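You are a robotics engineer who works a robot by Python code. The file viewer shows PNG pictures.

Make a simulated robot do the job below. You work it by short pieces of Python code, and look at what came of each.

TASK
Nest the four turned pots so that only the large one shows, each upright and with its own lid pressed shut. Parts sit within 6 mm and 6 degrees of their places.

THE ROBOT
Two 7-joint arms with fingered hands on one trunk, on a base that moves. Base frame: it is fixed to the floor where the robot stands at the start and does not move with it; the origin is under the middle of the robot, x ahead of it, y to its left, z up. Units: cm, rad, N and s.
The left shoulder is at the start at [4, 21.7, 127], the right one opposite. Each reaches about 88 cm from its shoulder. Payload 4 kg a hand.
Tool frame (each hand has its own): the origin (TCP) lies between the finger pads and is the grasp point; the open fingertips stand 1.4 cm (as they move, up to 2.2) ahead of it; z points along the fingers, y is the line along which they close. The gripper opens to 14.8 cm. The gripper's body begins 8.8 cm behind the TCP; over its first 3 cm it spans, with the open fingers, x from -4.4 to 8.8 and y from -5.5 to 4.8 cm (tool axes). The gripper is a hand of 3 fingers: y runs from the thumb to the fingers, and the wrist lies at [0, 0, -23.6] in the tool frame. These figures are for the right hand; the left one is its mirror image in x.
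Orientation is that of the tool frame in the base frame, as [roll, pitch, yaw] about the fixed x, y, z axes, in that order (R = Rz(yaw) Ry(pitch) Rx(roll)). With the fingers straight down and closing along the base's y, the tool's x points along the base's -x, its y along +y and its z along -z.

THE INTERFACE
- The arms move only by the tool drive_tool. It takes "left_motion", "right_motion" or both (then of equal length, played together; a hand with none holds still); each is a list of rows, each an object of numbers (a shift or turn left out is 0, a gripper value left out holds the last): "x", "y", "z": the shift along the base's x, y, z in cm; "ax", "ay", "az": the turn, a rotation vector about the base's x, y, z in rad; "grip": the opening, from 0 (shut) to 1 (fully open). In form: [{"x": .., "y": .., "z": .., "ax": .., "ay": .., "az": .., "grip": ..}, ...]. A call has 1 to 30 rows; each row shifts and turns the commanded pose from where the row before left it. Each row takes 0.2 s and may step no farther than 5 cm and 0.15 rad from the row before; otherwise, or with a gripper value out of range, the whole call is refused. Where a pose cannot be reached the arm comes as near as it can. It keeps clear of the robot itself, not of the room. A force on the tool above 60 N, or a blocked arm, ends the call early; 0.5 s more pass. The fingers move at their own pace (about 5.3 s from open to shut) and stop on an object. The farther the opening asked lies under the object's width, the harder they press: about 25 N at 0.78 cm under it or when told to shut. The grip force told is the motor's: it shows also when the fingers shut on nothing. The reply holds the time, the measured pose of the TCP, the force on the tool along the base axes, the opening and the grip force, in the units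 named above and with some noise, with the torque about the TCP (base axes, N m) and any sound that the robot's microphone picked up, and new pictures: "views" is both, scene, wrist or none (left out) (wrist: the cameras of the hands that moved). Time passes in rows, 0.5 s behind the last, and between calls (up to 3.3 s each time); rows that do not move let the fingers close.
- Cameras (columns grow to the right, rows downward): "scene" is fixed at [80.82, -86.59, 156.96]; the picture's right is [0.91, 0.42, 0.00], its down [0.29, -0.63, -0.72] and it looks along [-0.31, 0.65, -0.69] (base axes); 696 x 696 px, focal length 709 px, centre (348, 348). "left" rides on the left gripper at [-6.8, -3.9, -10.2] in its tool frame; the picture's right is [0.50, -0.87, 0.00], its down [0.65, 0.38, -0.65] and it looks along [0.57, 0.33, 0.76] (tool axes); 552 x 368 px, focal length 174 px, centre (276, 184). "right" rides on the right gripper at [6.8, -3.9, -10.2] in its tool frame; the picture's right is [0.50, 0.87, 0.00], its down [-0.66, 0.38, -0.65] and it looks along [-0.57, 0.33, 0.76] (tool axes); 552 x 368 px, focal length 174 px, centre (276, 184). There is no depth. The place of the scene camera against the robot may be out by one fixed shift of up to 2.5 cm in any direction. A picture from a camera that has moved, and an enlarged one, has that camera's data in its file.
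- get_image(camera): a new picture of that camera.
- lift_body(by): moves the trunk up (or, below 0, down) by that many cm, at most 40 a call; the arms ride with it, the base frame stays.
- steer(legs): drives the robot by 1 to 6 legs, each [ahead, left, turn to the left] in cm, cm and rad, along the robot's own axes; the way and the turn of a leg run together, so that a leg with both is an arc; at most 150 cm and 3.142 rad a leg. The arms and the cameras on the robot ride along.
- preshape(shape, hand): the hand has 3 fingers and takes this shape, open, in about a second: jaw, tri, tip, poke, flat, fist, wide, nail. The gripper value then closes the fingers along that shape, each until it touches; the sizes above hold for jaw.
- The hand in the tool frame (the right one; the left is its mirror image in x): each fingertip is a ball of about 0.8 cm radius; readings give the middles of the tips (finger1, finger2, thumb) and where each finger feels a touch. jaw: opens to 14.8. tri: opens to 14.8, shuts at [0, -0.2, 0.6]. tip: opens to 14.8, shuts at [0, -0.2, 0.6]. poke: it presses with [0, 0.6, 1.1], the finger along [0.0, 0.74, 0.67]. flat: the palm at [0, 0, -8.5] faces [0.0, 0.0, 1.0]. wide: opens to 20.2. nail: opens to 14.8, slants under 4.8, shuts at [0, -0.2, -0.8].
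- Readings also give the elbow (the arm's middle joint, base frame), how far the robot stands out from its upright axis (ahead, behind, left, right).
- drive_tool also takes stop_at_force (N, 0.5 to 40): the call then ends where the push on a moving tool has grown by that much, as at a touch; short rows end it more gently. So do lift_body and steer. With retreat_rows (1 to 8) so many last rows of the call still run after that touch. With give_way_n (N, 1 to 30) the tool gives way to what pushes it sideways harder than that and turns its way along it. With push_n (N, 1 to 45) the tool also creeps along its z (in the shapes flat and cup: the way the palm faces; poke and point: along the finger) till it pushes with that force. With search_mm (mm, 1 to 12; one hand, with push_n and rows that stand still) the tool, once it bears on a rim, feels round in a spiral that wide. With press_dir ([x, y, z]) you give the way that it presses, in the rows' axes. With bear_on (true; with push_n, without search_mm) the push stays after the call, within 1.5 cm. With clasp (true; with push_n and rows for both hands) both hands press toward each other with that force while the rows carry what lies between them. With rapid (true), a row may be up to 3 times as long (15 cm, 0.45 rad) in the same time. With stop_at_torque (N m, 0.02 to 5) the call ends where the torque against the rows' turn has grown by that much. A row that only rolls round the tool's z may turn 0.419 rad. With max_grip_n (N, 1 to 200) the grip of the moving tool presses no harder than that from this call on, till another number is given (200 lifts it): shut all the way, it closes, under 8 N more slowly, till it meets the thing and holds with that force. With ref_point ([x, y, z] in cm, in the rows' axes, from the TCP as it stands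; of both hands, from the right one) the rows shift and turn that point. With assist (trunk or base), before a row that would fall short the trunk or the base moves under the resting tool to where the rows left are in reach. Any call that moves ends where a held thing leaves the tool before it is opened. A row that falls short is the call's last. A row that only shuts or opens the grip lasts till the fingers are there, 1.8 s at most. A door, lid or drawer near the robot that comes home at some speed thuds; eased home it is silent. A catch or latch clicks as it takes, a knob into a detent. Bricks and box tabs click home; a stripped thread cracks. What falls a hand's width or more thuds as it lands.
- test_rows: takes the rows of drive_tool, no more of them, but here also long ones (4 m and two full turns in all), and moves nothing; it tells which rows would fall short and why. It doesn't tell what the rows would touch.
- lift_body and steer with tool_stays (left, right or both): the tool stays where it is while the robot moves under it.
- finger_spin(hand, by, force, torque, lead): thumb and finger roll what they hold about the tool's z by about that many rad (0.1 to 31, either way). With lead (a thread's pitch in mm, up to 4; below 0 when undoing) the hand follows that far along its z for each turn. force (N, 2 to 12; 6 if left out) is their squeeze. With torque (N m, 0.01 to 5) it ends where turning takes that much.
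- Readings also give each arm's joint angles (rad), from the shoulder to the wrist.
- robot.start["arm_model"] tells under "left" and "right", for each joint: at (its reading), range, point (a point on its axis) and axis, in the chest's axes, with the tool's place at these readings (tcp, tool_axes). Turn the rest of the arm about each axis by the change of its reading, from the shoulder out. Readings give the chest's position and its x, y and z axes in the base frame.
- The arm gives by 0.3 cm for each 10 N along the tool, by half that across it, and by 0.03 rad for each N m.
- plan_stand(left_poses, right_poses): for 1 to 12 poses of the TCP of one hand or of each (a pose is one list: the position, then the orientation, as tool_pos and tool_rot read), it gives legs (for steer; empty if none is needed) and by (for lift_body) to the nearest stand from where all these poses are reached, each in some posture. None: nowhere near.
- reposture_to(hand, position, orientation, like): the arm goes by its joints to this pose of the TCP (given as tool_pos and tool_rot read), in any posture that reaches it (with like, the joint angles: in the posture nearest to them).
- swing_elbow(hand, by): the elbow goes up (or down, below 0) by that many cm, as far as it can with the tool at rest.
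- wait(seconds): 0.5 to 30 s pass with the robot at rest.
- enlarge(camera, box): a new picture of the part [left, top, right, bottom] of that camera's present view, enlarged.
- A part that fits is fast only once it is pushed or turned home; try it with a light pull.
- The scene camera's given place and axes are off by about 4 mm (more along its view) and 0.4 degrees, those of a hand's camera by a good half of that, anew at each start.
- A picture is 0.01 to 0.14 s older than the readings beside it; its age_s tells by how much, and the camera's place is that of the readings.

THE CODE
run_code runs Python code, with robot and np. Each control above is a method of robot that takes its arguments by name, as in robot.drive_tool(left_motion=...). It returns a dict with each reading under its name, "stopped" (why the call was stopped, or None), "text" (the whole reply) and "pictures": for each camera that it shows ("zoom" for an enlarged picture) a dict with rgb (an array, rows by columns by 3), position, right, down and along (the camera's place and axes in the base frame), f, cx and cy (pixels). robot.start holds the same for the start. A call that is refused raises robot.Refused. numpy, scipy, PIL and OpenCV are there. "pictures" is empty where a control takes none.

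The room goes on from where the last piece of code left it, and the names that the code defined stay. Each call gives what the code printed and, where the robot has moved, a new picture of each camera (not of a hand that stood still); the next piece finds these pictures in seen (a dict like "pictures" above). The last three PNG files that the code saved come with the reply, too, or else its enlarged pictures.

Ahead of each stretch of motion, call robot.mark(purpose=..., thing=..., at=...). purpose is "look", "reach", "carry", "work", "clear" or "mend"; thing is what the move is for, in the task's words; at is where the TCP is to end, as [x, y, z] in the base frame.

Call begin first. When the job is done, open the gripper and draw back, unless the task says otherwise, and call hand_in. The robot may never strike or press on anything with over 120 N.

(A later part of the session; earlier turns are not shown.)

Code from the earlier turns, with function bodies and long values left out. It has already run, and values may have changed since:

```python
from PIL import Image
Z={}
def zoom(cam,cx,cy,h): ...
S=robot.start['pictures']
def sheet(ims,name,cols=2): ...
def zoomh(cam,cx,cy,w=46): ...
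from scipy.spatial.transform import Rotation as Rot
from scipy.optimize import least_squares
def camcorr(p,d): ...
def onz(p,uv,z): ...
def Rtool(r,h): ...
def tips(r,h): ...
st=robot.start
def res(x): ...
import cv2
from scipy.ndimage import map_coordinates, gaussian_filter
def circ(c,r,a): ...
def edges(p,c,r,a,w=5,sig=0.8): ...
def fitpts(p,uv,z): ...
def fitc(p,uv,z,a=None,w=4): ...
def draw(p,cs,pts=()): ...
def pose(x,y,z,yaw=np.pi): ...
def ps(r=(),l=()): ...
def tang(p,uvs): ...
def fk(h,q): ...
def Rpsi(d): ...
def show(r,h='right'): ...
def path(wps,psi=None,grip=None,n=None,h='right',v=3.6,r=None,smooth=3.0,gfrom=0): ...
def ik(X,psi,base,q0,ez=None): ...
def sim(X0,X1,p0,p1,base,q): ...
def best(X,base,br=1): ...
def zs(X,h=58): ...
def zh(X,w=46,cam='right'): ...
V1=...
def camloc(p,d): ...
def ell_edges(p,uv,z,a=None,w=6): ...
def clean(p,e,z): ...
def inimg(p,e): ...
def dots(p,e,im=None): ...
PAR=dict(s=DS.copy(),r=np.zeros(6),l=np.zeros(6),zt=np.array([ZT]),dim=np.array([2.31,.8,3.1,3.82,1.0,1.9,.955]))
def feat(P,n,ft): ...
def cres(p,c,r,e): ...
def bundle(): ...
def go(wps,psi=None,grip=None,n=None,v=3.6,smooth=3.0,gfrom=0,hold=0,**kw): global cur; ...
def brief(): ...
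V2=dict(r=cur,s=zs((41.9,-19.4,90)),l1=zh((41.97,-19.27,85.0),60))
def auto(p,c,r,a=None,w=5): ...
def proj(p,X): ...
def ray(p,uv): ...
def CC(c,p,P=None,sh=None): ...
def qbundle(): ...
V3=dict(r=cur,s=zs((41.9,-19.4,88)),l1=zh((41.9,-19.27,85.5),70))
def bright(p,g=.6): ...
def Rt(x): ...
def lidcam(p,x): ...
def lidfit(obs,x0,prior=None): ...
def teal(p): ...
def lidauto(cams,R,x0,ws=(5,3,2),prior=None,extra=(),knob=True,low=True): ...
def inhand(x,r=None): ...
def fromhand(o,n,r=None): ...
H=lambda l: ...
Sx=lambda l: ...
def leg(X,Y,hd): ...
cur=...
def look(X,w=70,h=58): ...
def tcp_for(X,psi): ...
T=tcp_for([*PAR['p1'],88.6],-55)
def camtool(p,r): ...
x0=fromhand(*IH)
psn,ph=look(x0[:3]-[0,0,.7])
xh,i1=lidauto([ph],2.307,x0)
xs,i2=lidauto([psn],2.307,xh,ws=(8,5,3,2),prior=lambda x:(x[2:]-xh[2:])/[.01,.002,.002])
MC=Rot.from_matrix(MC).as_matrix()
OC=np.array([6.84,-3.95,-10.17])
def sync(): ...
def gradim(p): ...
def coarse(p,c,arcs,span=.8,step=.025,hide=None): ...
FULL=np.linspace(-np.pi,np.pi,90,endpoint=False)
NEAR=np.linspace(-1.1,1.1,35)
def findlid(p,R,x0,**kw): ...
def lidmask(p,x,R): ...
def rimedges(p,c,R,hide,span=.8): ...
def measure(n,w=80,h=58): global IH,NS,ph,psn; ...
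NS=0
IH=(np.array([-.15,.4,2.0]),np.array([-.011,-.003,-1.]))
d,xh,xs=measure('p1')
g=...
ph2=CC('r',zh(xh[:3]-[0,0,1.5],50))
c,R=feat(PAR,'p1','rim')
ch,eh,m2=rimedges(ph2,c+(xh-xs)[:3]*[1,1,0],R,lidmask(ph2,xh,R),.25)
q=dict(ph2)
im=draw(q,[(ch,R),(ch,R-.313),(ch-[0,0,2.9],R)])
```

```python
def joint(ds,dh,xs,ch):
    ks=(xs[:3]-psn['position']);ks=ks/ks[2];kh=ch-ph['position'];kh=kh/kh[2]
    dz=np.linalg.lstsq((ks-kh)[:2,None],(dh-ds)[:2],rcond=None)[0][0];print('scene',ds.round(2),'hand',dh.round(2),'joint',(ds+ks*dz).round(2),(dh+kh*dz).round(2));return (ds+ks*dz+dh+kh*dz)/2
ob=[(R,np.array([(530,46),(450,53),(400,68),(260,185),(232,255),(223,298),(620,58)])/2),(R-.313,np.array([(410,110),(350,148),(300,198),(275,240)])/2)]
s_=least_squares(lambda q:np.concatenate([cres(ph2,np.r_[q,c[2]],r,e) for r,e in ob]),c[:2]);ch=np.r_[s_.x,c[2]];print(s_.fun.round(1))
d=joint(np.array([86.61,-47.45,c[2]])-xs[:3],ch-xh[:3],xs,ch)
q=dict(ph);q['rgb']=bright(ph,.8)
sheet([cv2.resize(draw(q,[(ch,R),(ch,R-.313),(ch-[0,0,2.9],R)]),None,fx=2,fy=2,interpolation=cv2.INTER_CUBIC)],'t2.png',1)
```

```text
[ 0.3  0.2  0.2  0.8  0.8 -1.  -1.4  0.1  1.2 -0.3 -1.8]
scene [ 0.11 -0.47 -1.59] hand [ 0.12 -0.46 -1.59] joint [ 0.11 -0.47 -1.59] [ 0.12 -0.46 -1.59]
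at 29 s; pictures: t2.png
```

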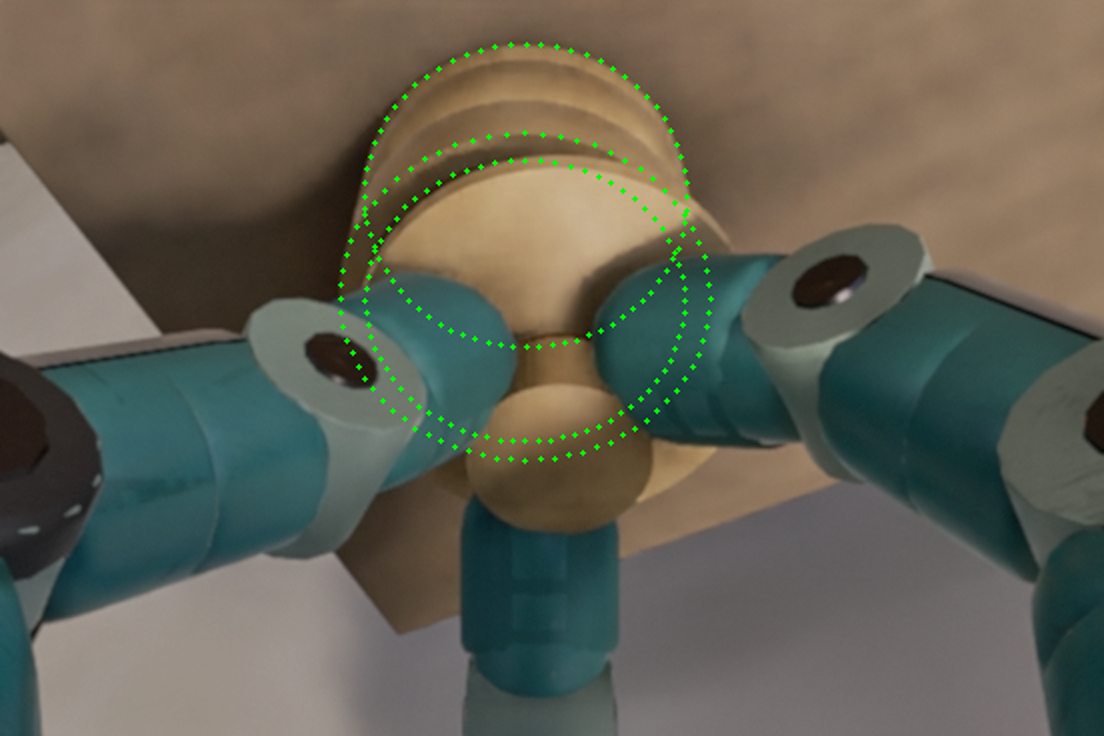

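```python
def rel(d,n=3,hold=0,**kw):
    global cur
    rows=[dict(x=float(d[0]/n),y=float(d[1]/n),z=float(d[2]/n),**({} if len(d)<4 else dict(ax=float(d[3]/n),ay=float(d[4]/n))))]*n+[dict(x=0.)]*hold
    cur=robot.drive_tool(right_motion=rows,**kw);brief()
def measure(n,w=80,h=58,Rl=None,span=.15):
    global IH,psn,ph,NS
    sync();c,R=feat(PAR,n,'rim');Rl=Rl or R;x0=fromhand(*IH);psn,ph=look(x0[:3]-[0,0,.7],w,h)
    xh,i1=findlid(ph,Rl,x0);IH=inhand(xh)
    xs,i2=findlid(psn,Rl,xh+np.r_[OFF,0,0,0],prior=lambda x:(x[2:]-xh[2:])/[.001,.01,.01])
    cs,es,m1=rimedges(psn,c,R,lidmask(psn,xs,Rl),span);ch,eh,m2=rimedges(ph,cs+(xh-xs)[:3]*[1,1,0],R,lidmask(ph,xh,Rl),span)
    for e,im in((es,i2[0]),(eh,i1[0])):
        for u in e:cv2.circle(im,(int(u[0]),int(u[1])),1,(255,0,0),-1)
    print('rim scene',cs.round(2),'res',round(m1,2),round(m2,2),'scene-hand',(xs-xh)[:2].round(2))
    NS+=1;sheet(i2+i1,'m%d.png'%NS)
    return joint(cs-xs[:3],ch-xh[:3],xs,ch),xh,xs
OFF=(xs-xh)[:2]
robot.mark(purpose='carry',thing='lid of the small pot',at=[86.05,-48.0,89.25])
rel([.11,-.47,-.4],3)
d,xh,xs=measure('p1')
```

```text
t: 29.9
right_tool_pos: [86.36, -47.91, 90.3]
right_tool_rot: [3.141, 0.007, 2.185]
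right_wrist_force: [0.9, -0.8, 0.3]
right_wrist_torque: [0.02, -0.01, 0.02]
right_grip_width: 1.47
right_gripper_force: 19.9
right_fingertips: [[1.31, 0.83, 0.56], [-1.28, 0.83, 0.55], [-0.07, -1.09, 0.46]]
right_touch: [[0.91, 0.62, 0.51], [-0.94, 0.68, 0.41], [-0.04, -0.65, 0.51]]
right_joint angles: [1.798, 1.717, -2.285, 0.944, -1.684, 1.361, 2.389]
right_elbow: [59.98, -51.32, 124.68]
right joints allow a turn about the tool's z of: [0.524, -5.411]
trunk travel left (down, up): [-43.9, 6.7]
robot x, y, heading: [8.53, -24.21, 1.062]
--
tcp by camera [ 86.17 -47.79  90.3 ] tilt [ 0.16 -0.23]
lid at [ 86.52 -47.76  88.39] tilt deg [-0.1 -0.1] res 0.12 sd [0.008 0.005 0.016] [0.24 0.15]
in hand [-0.17  0.31  1.92] [-0.003 -0.    -1.   ]
lid at [ 86.57 -47.46  88.39] tilt deg [-0.5  0. ] res 0.1 sd [0.004 0.003 0.001] [0.2  0.21]
rim scene [ 86.61 -47.45  87.01] res 0.26 1.13 scene-hand [0.05 0.3 ]
scene [ 0.04  0.   -1.38] hand [-0.05 -0.06 -1.38] joint [ 0.04 -0.   -1.37] [-0.06 -0.05 -1.37]
at 30 s; pictures: scene, right, m2.png
```

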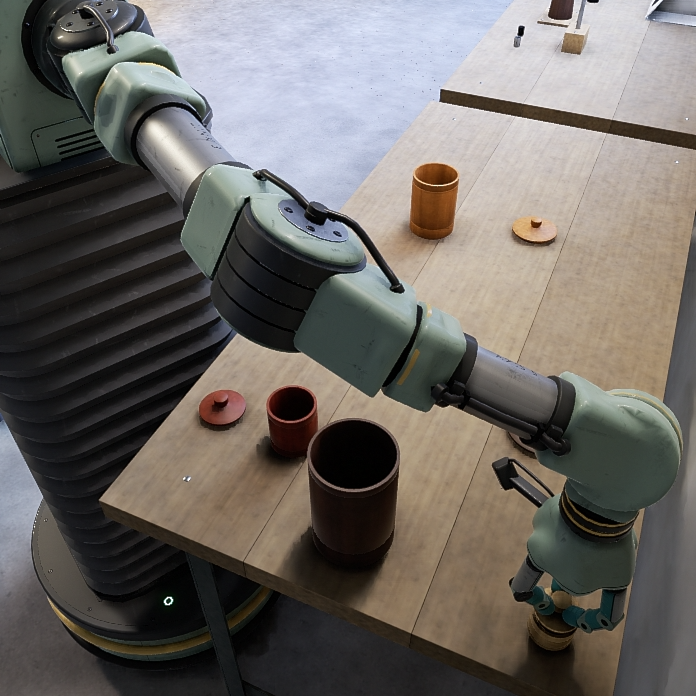

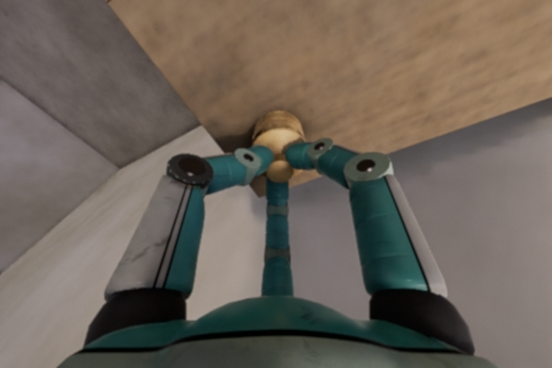

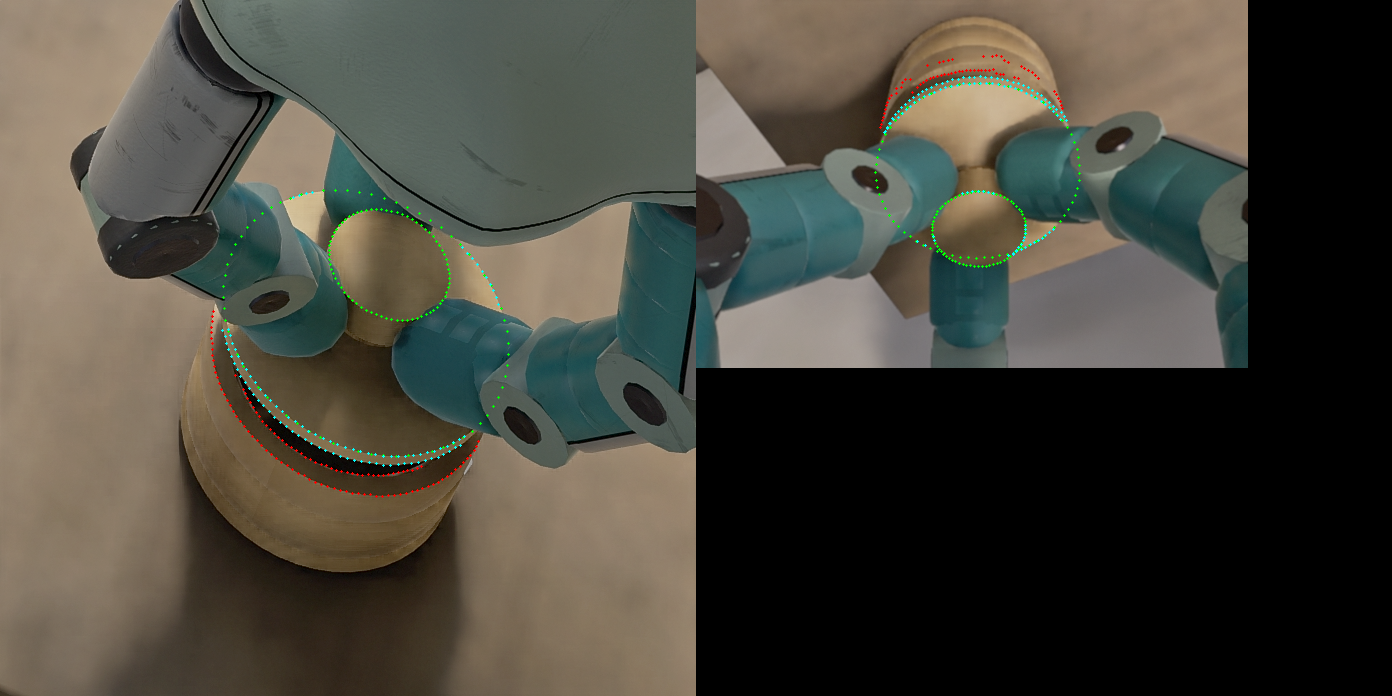

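```python
OFF=np.array([.15,.4])
robot.mark(purpose='work',thing='lid of the small pot',at=[86.2,-47.9,89.25])
rel([0,0,-1.3],9,hold=2,stop_at_force=5)
def both(X,w=50,h=40,name=None):
    global NS;NS+=1
    a=CC('s',zs(X,h));b=CC('r',zh(X,w))
    o=np.zeros((736,696+1104,3),np.uint8);o[:696,:696]=bright(a,.7);o[:,696:]=cv2.resize(bright(b,.7),(1104,736),interpolation=cv2.INTER_CUBIC);Image.fromarray(o).save('b%d.png'%NS);return a,b
def seat(n,w=60,h=40):
    global IH,psn,ph
    c,R=feat(PAR,n,'rim');sync();x0=fromhand(*IH);psn,ph=both(x0[:3]-[0,0,.3],w,h)
    xh,i1=findlid(ph,R,x0);IH=inhand(xh)
    xs,i2=findlid(psn,R,np.r_[c+[0,0,.3],xh[3:]],prior=lambda x:(x[2:]-np.r_[c[2]+.3,xh[3:]])/[.001,.01,.01])
    k=xs[:3]-psn['position'];k/=k[2];dz=np.linalg.lstsq(k[:2,None],(c-xs[:3])[:2],rcond=None)[0][0]
    print('gap if centred on the old place',dz.round(3),'rest',(c-xs[:3]-k*dz)[:2].round(2));return xh,xs
xh,xs=seat('p1')
```

```text
t: 32.3
right_tool_pos: [86.28, -47.9, 89.5]
right_tool_rot: [3.139, 0.007, 2.187]
right_wrist_force: [-0.3, 0.6, 2.1]
right_wrist_torque: [0.0, -0.07, 0.04]
right_grip_width: 1.51
right_gripper_force: 20.6
right_fingertips: [[1.31, 0.83, 0.56], [-1.28, 0.83, 0.55], [-0.07, -1.09, 0.46]]
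right_touch: [[0.89, 0.63, 0.49], [-0.88, 0.47, 0.53], [0.07, -0.62, 0.44]]
right_joint angles: [1.691, 1.681, -2.293, 0.913, -1.545, 1.285, 2.377]
right_elbow: [60.53, -50.69, 125.0]
right joints allow a turn about the tool's z of: [0.524, -5.411]
trunk travel left (down, up): [-44.1, 6.5]
robot x, y, heading: [8.53, -24.21, 1.062]
stopped in row 10 (right hand): the force on the tool changed by as much as was asked; the commanded pose now lies on the row's line, as far along as the tool got
--
tcp by camera [ 86.22 -47.87  89.33] tilt [ 0.2  -0.18]
lid at [ 86.57 -47.84  87.43] tilt deg [0.3 0.1] res 0.19 sd [0.006 0.005 0.012] [0.18 0.11]
in hand [-0.17  0.31  1.89] [-0.011 -0.    -1.   ]
lid at [ 86.75 -47.39  87.31] tilt deg [0.2 0.1] res 0.12 sd [0.002 0.002 0.   ] [0.14 0.16]
gap if centred on the old place 0.161 rest [-0.14  0.02]
at 32 s; pictures: scene, right, b3.png
```

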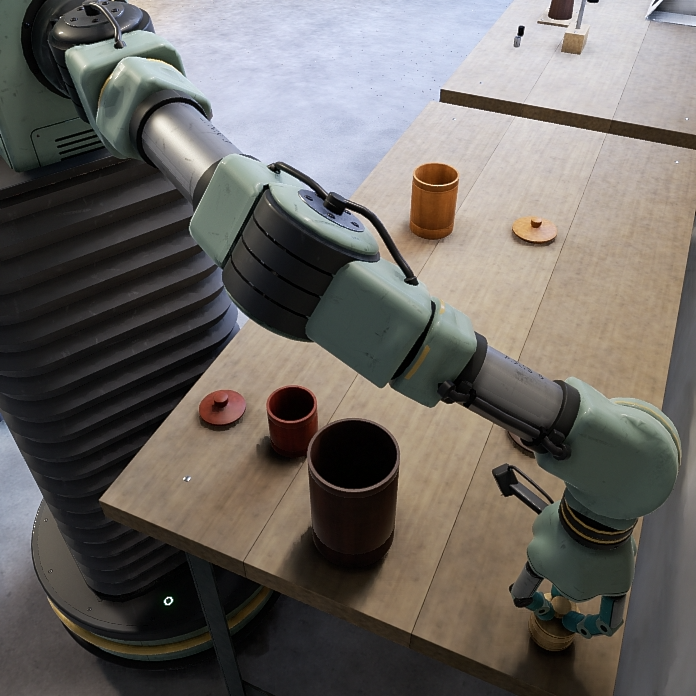

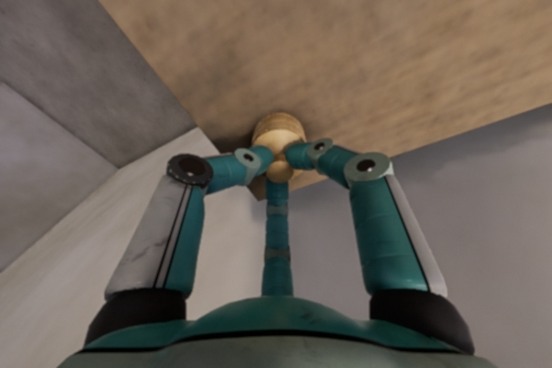

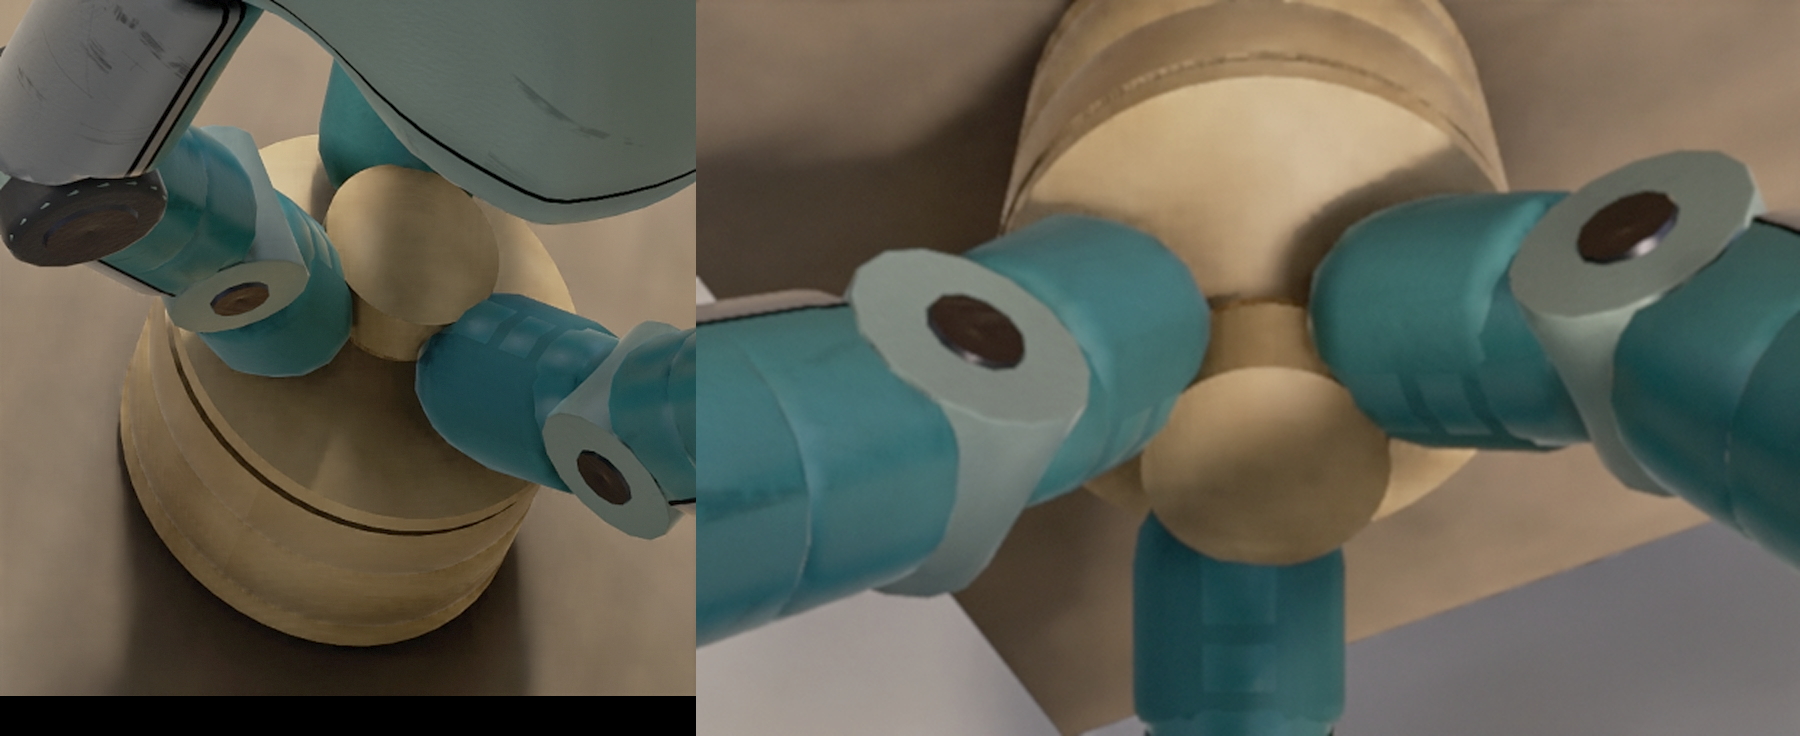

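```python
cur=robot.drive_tool(right_motion=[dict(x=0.)]*8,push_n=15);brief()
xh,xs=seat('p1')
```

```text
t: 34.0
right_tool_pos: [86.13, -47.89, 89.31]
right_tool_rot: [3.135, 0.007, 2.183]
right_wrist_force: [0.2, -0.2, 13.8]
right_mean force: [0.28, -0.47, 10.84]
right_wrist_torque: [-0.02, -0.02, -0.01]
right_grip_width: 1.52
right_gripper_force: 20.0
right_fingertips: [[1.25, 0.82, 0.43], [-1.28, 0.83, 0.55], [-0.07, -1.09, 0.46]]
right_touch: [[0.88, 0.58, 0.42], [-0.91, 0.54, 0.46], [-0.04, -0.61, 0.45]]
right_joint angles: [1.688, 1.667, -2.327, 0.897, -1.497, 1.26, 2.37]
right_elbow: [60.79, -50.12, 124.91]
right joints allow a turn about the tool's z of: [0.524, -5.411]
trunk travel left (down, up): [-44.1, 6.5]
robot x, y, heading: [8.53, -24.21, 1.062]
heard: snap
--
tcp by camera [ 86.21 -47.98  89.18] tilt [ 0.41 -0.11]
lid at [ 86.58 -47.97  87.36] tilt deg [-0.4 -0.2] res 0.16 sd [0.007 0.005 0.013] [0.2  0.12]
in hand [-0.2   0.3   1.82] [ 0.002  0.005 -1.   ]
lid at [ 86.69 -47.47  87.31] tilt deg [-0.2 -0.1] res 0.08 sd [0.003 0.003 0.   ] [0.14 0.17]
gap if centred on the old place 0.019 rest [-0.08  0.01]
at 34 s; pictures: scene, b4.png
```

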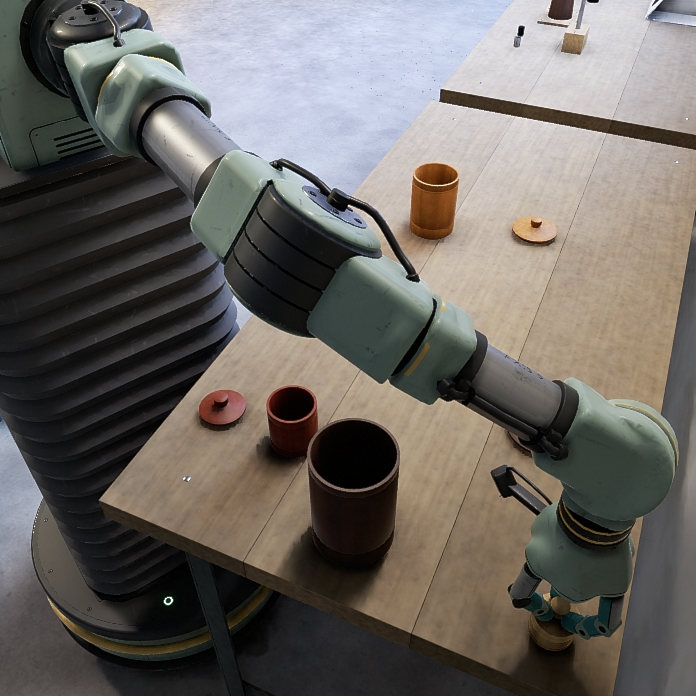

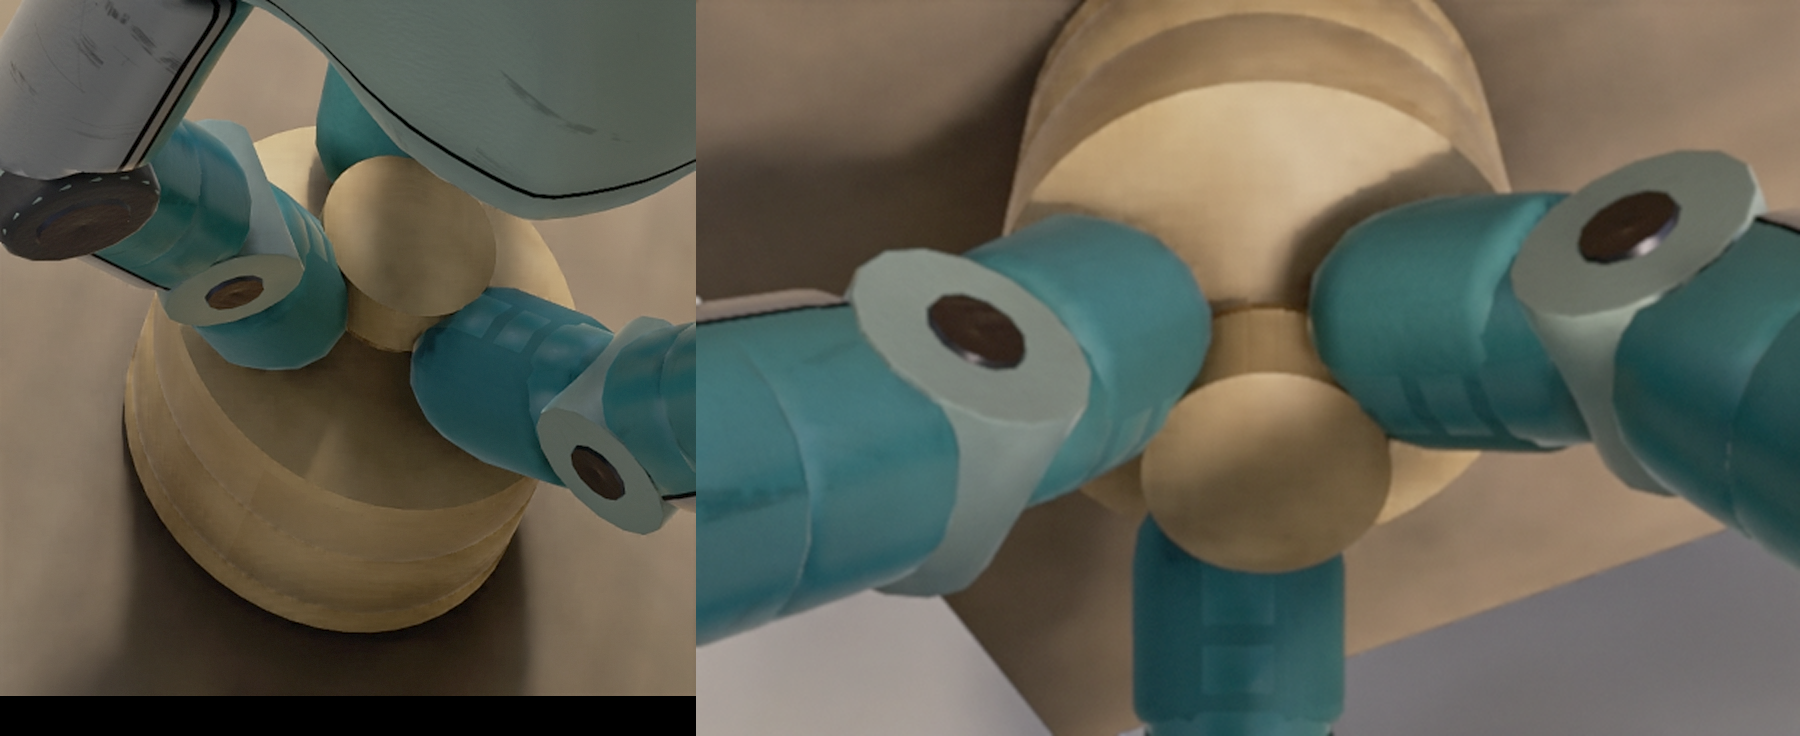

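```python
robot.mark(purpose='carry',thing='small pot, shut',at=[50.6,-36.6,92])
rel([0,0,2.4],4)
sync();_=both(np.array(cur['right_tool_pos'])-[0,0,3],80,58)
```

```text
t: 35.4
right_tool_pos: [86.25, -47.95, 90.91]
right_tool_rot: [3.141, 0.005, 2.186]
right_wrist_force: [0.5, 1.1, -0.4]
right_wrist_torque: [0.0, 0.0, -0.01]
right_grip_width: 1.53
right_gripper_force: 19.8
right_fingertips: [[1.25, 0.82, 0.43], [-1.28, 0.83, 0.55], [-0.07, -1.09, 0.46]]
right_touch: [[0.87, 0.64, 0.49], [-0.93, 0.65, 0.48], [0.04, -0.68, 0.5]]
right_joint angles: [1.667, 1.714, -2.168, 0.951, -1.665, 1.363, 2.388]
right_elbow: [59.88, -51.51, 125.14]
right joints allow a turn about the tool's z of: [0.524, -5.411]
trunk travel left (down, up): [-44.1, 6.5]
robot x, y, heading: [8.53, -24.21, 1.062]
--
tcp by camera [ 86.1  -47.96  90.98] tilt [ 0.31 -0.22]
at 35 s; pictures: scene, right, b5.png
```

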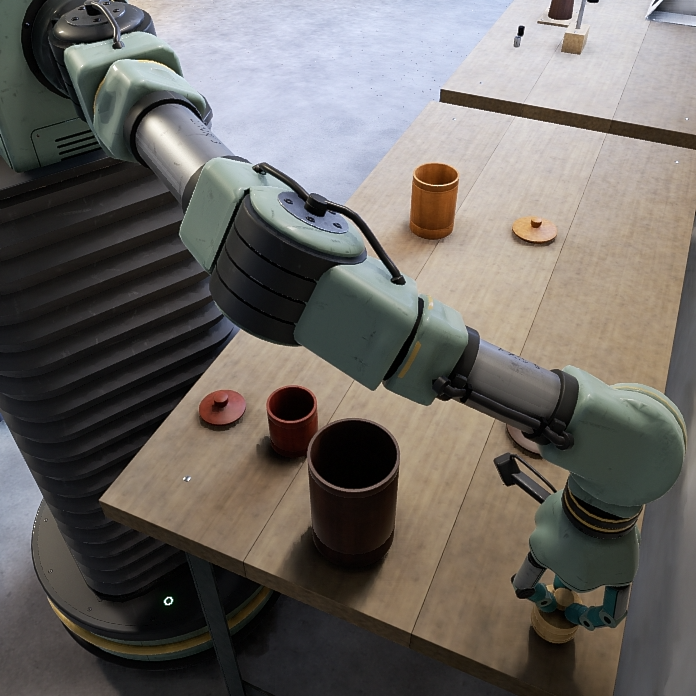

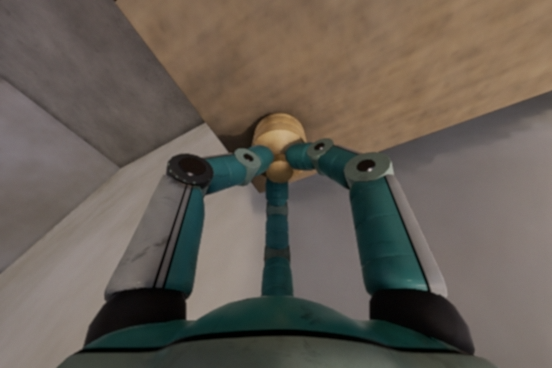

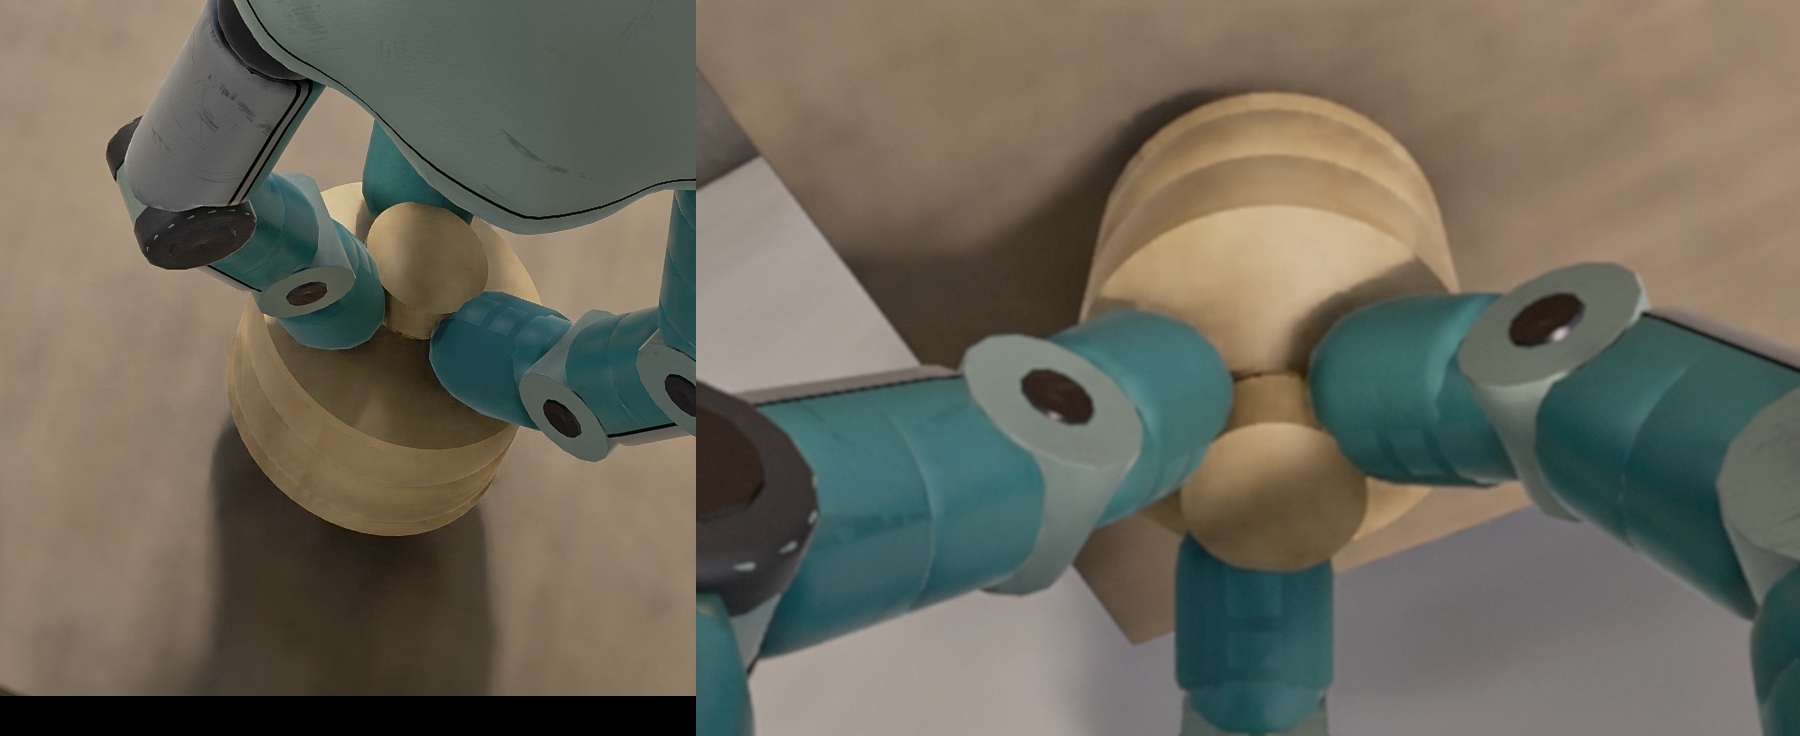

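```python
rr=path([(84,-46,95),(66,-33.5,100)],psi=-3,v=3);t=robot.test_rows(right_motion=rr)['text'];print(t)
if t.startswith('every'):
    cur=robot.drive_tool(right_motion=rr);brief()
    if cur['stopped'] is None:
        print(leg(7,0,36));cur=robot.steer(legs=leg(7,0,36));brief()
        sync();T=tcp_for([*PAR['p2'],90.82+3.4+.9],-28);print(T)
        print(robot.test_rows(right_motion=path([T+[0,0,1.5],T],psi=-28)+[dict(z=-5),dict(z=5),dict(x=-11),dict(z=-10)])['text'])
```

```text
every row is in reach
right fingertips at the last pose, as now bent (base frame): [[64.9, -32.6, 99.7], [67.5, -32.8, 99.6], [66.1, -34.6, 99.6]]
t: 39.2
right_tool_pos: [66.03, -33.58, 100.03]
right_tool_rot: [3.139, -0.006, 3.088]
right_wrist_force: [0.3, -0.8, 0.2]
right_wrist_torque: [0.02, -0.01, 0.0]
right_grip_width: 1.53
right_gripper_force: 19.9
right_fingertips: [[1.36, 0.86, 0.5], [-1.28, 0.83, 0.55], [-0.07, -1.09, 0.46]]
right_touch: [[0.91, 0.58, 0.55], [-0.91, 0.65, 0.51], [0.05, -0.72, 0.54]]
right_joint angles: [1.431, 1.984, -1.611, 2.149, -2.119, 1.676, 2.347]
right_elbow: [53.62, -58.71, 128.65]
right joints allow a turn about the tool's z of: [0.698, -5.585]
trunk travel left (down, up): [-44.1, 6.5]
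robot x, y, heading: [8.53, -24.21, 1.062]
--
[[17.230323969263356, 17.34622470591034, -0.43368146928204143]]
t: 41.9
right_tool_pos: [55.53, -32.47, 100.24]
right_tool_rot: [3.139, -0.004, 2.66]
right_wrist_force: [0.3, 0.2, 0.6]
right_wrist_torque: [0.02, 0.02, 0.03]
right_grip_width: 1.53
right_gripper_force: 20.0
right_fingertips: [[1.36, 0.86, 0.5], [-1.28, 0.83, 0.55], [-0.07, -1.09, 0.46]]
right_touch: [[0.94, 0.58, 0.5], [-0.88, 0.65, 0.53], [-0.05, -0.73, 0.54]]
right_joint angles: [1.431, 1.984, -1.609, 2.147, -2.117, 1.676, 2.347]
right_elbow: [34.06, -50.31, 128.41]
trunk travel left (down, up): [-44.2, 6.4]
robot x, y, heading: [6.91, -0.17, 0.639]
--
tcp by camera [ 55.18 -32.43 100.24] tilt [-0.28  0.3 ]
[ 50.50168691 -36.50819996  96.93911517]
every row is in reach
right fingertips at the last pose, as now bent (base frame): [[38.9, -35.2, 86.3], [41.2, -36.4, 86.3], [39.2, -37.5, 86.3]]
at 42 s; pictures: scene, right, left
```

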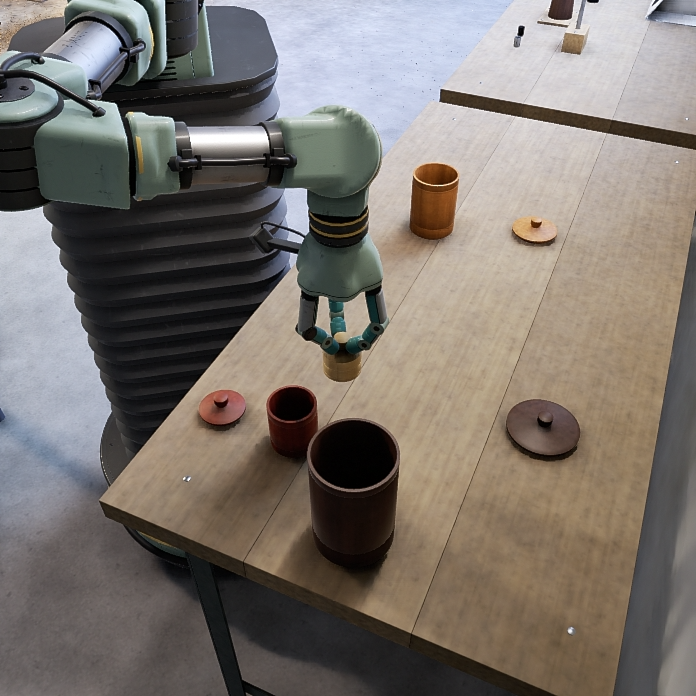

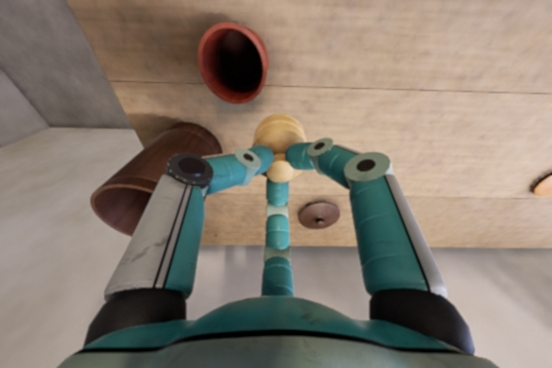

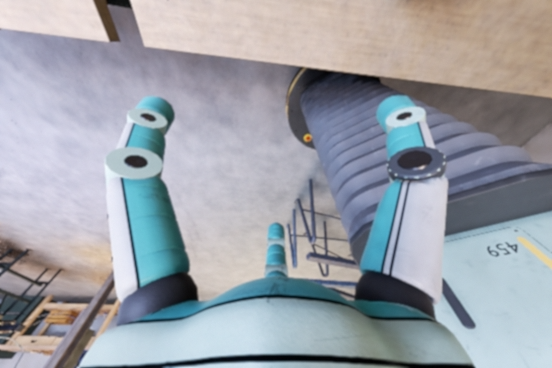

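```python
for n,p,e in (('p1',CC('s',Z['p1']),[(330,275),(420,330),(280,278)]),('p3',CC('l',V1['Lp3']),[(219,140),(320,268),(300,32),(250,230)])):
    c,R=feat(PAR,n,'rim')
    if n=='p1': print(n,least_squares(lambda z:cres(p,np.r_[c[:2],z],R-.313,np.array(e,float)),[84.3]).x-PAR['zt'])
    else: print(n,least_squares(lambda z:cres(p,z,R-.313,np.array(e,float)),[*c[:2],84.3]).x-[*c[:2],PAR['zt'][0]])
def findlid(p,R,x0,Hp=None,**kw):
    x0=np.array(x0,float);lo=-.3 if Hp is None else -.1-Hp
    x0[:3]+=coarse(p,x0[:3],[(0,R,FULL),(lo,R,NEAR),(1.9,.953,FULL[::2])])
    if Hp is not None: kw.update(low=False,extra=[(lo,R)])
    return lidauto([p],R,x0,ws=(3,2,2),**kw)
def measure(n,held=None,w=80,h=58,span=.15,dzc=.7):
    global IH,psn,ph,NS
    sync();c,R=feat(PAR,n,'rim');Rl=R;Hp=None
    if held: c1,Rl=feat(PAR,held,'rim');Hp=c1[2]-PAR['zt'][0]
    x0=fromhand(*IH);psn,ph=look((x0[:3]+c)/2,w,h)
    xh,i1=findlid(ph,Rl,x0,Hp);IH=inhand(xh)
    xs,i2=findlid(psn,Rl,xh+np.r_[OFF,0,0,0],Hp,prior=lambda x:(x[2:]-xh[2:])/[.001,.01,.01])
    def mk(p,x):
        m=lidmask(p,x,Rl).astype(np.uint8)
        if held:
            q=lidcam(p,x);cv2.fillConvexPoly(m,cv2.convexHull(proj(q,np.r_[circ([0,0,0],Rl+.08,FULL),circ([0,0,-.3-Hp],Rl+.08,FULL)]).astype(np.int32)),1)
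        return m>0
    cs,es,m1=rimedges(psn,c,R,mk(psn,xs),span);ch,eh,m2=rimedges(ph,cs+(xh-xs)[:3]*[1,1,0],R,mk(ph,xh),span)
    for e,im in((es,i2[0]),(eh,i1[0])):
        for u in e:cv2.circle(im,(int(u[0]),int(u[1])),1,(255,255,0),-1)
    print('rim scene',cs.round(2),'res',round(m1,2),round(m2,2),'scene-hand',(xs-xh)[:2].round(2))
    NS+=1;sheet(i2+i1,'m%d.png'%NS)
    return joint(cs-xs[:3],ch-xh[:3],xs,ch),xh,xs
OFF=np.zeros(2)
d,xh,xs=measure('p2','p1',w=135,h=70,span=.3)
```

```text
p1 [0.31175017]
p3 [ 0.06042564  0.20676387 -1.0298424 ]
tcp by camera [ 55.18 -32.43 100.24] tilt [-0.28  0.3 ]
lid at [ 55.47 -32.21  98.33] tilt deg [0.7 0.3] res 0.11 sd [0.015 0.008 0.031] [0.21 0.16]
in hand [-0.17  0.32  1.91] [-0.003 -0.006 -1.   ]
lid at [ 55.71 -32.08  98.33] tilt deg [0.5 0.1] res 0.11 sd [0.005 0.005 0.001] [0.14 0.16]
rim scene [ 50.81 -36.33  90.81] res 0.24 0.5 scene-hand [0.24 0.13]
scene [-4.9  -4.24 -7.52] hand [-4.79 -4.45 -7.52] joint [-4.82 -4.41 -7.34] [-4.82 -4.41 -7.34]
at 42 s; pictures: m6.png
```

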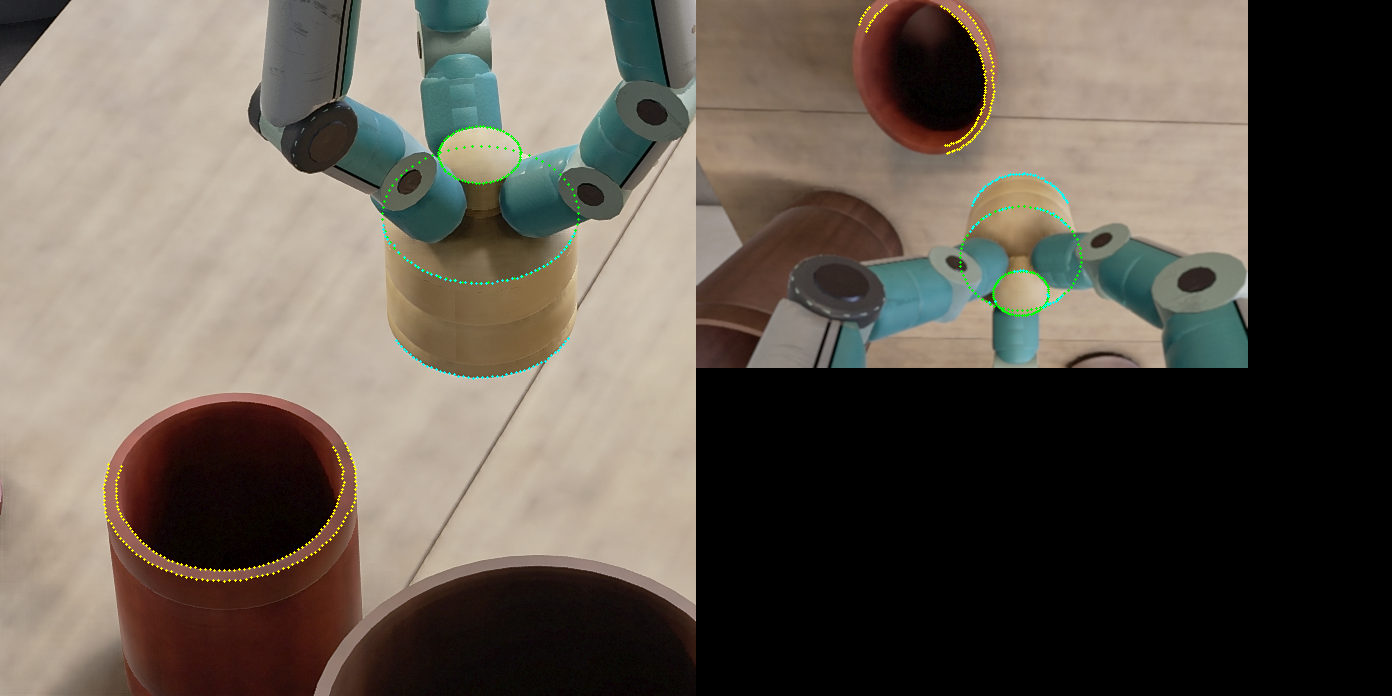

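```python
P0=np.array(cur['right_tool_pos']);T=P0+[-4.84,-4.37,0]
robot.mark(purpose='carry',thing='small pot, into the red pot',at=[T[0],T[1],91.5])
rows=path([T+[0,0,-1.2],T+[0,0,-3.1]],n=7,smooth=.8)+[dict(z=-.15),dict(z=-.3)]+[dict(z=-.7)]*4+[dict(z=-.35)]
cur=robot.drive_tool(right_motion=rows);brief()
OFF=np.array([.1,.1]);d,xh,xs=measure('p2','p1',w=90)
```

```text
t: 45.1
right_tool_pos: [50.57, -36.8, 93.46]
right_tool_rot: [3.139, -0.006, 2.659]
right_wrist_force: [0.5, -0.5, 0.2]
right_wrist_torque: [-0.01, -0.03, -0.01]
right_grip_width: 1.53
right_gripper_force: 19.3
right_fingertips: [[1.36, 0.86, 0.5], [-1.28, 0.83, 0.55], [-0.07, -1.09, 0.46]]
right_touch: [[0.9, 0.61, 0.55], [-0.93, 0.68, 0.46], [-0.01, -0.69, 0.45]]
right_joint angles: [1.499, 2.121, -1.93, 2.162, -2.185, 1.424, 2.354]
right_elbow: [28.92, -51.4, 127.7]
right joints allow a turn about the tool's z of: [1.222, -5.76]
trunk travel left (down, up): [-44.2, 6.4]
robot x, y, heading: [6.91, -0.17, 0.639]
--
tcp by camera [ 50.48 -36.79  93.5 ] tilt [-0.33  0.19]
lid at [ 50.35 -36.55  91.84] tilt deg [ 1.7 -1.4] res 0.32 sd [0.011 0.006 0.024] [0.2  0.15]
in hand [0.22 0.15 1.66] [ 0.014 -0.037 -0.999]
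lid at [ 50.87 -36.46  91.84] tilt deg [ 1.  -1.1] res 0.16 sd [0.006 0.005 0.001] [0.18 0.19]
rim scene [ 50.81 -36.33  90.81] res 0.29 0.97 scene-hand [0.52 0.1 ]
scene [-0.06  0.13 -1.02] hand [ 0.1   0.05 -1.02] joint [ 0.01  0.02 -0.88] [ 0.02  0.04 -0.88]
at 45 s; pictures: scene, right, m7.png
```

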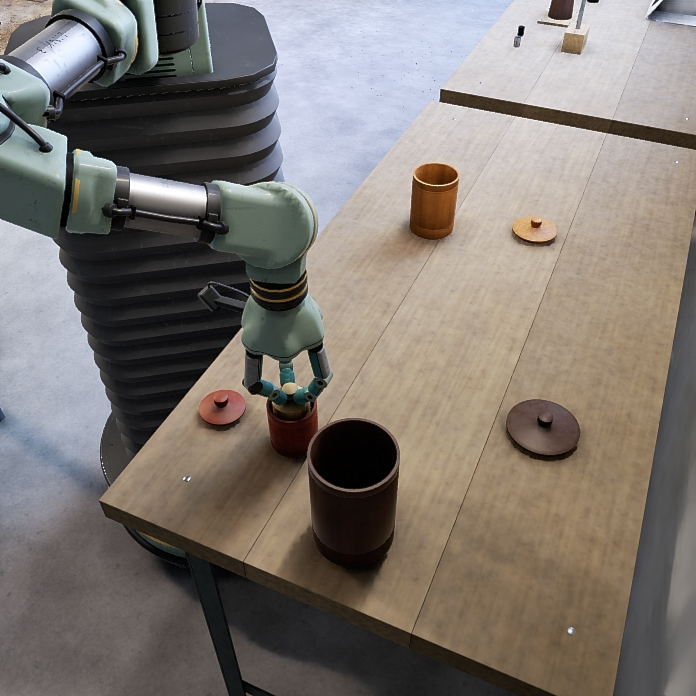

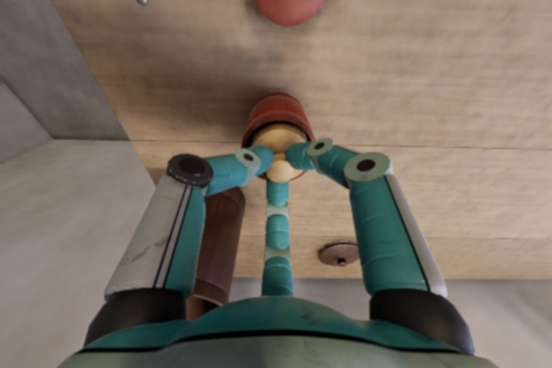

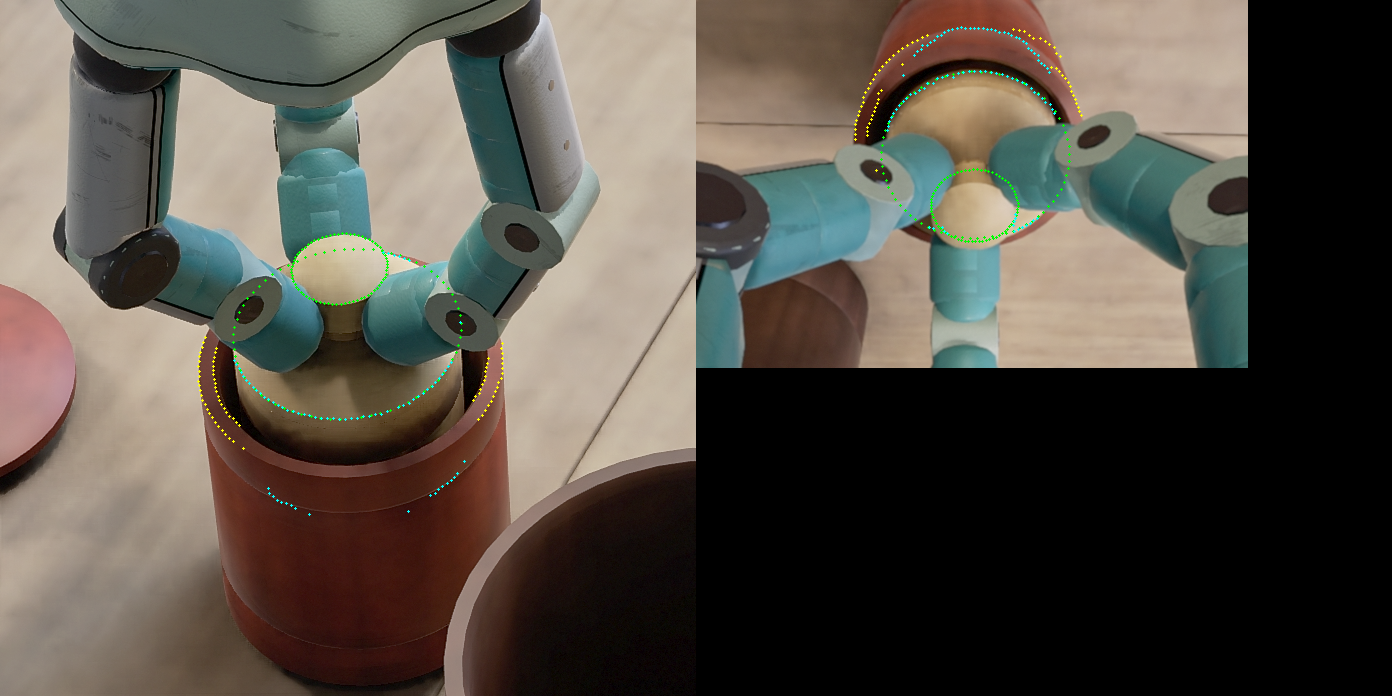

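```python
IH=(np.array([-.17,.32,1.9]),np.array([0,0,-1.]))
cur=robot.drive_tool(right_motion=[dict(z=-.45)]*4+[dict(z=-.14)]*10,stop_at_force=2.5);brief()
sync();_=both(np.array(cur['right_tool_pos'])-[0,0,.5],90,50)
```

```text
t: 47.2
right_tool_pos: [50.58, -36.76, 91.35]
right_tool_rot: [3.141, -0.005, 2.662]
right_wrist_force: [-0.4, 0.0, 0.1]
right_wrist_torque: [-0.03, 0.0, 0.02]
right_grip_width: 1.52
right_gripper_force: 20.1
right_fingertips: [[1.36, 0.86, 0.5], [-1.28, 0.83, 0.55], [-0.07, -1.09, 0.46]]
right_touch: [[0.87, 0.59, 0.45], [-0.95, 0.67, 0.47], [0.0, -0.64, 0.53]]
right_joint angles: [1.522, 2.098, -2.016, 2.135, -2.203, 1.356, 2.391]
right_elbow: [29.49, -51.12, 127.35]
right joints allow a turn about the tool's z of: [1.222, -6.283]
trunk travel left (down, up): [-44.6, 5.9]
robot x, y, heading: [6.91, -0.17, 0.639]
stopped in row 8 (right hand): the force on the tool changed by as much as was asked; the commanded pose now lies on the row's line, as far along as the tool got
--
tcp by camera [ 50.44 -36.81  91.39] tilt [-0.33  0.25]
at 47 s; pictures: scene, right, b8.png
```

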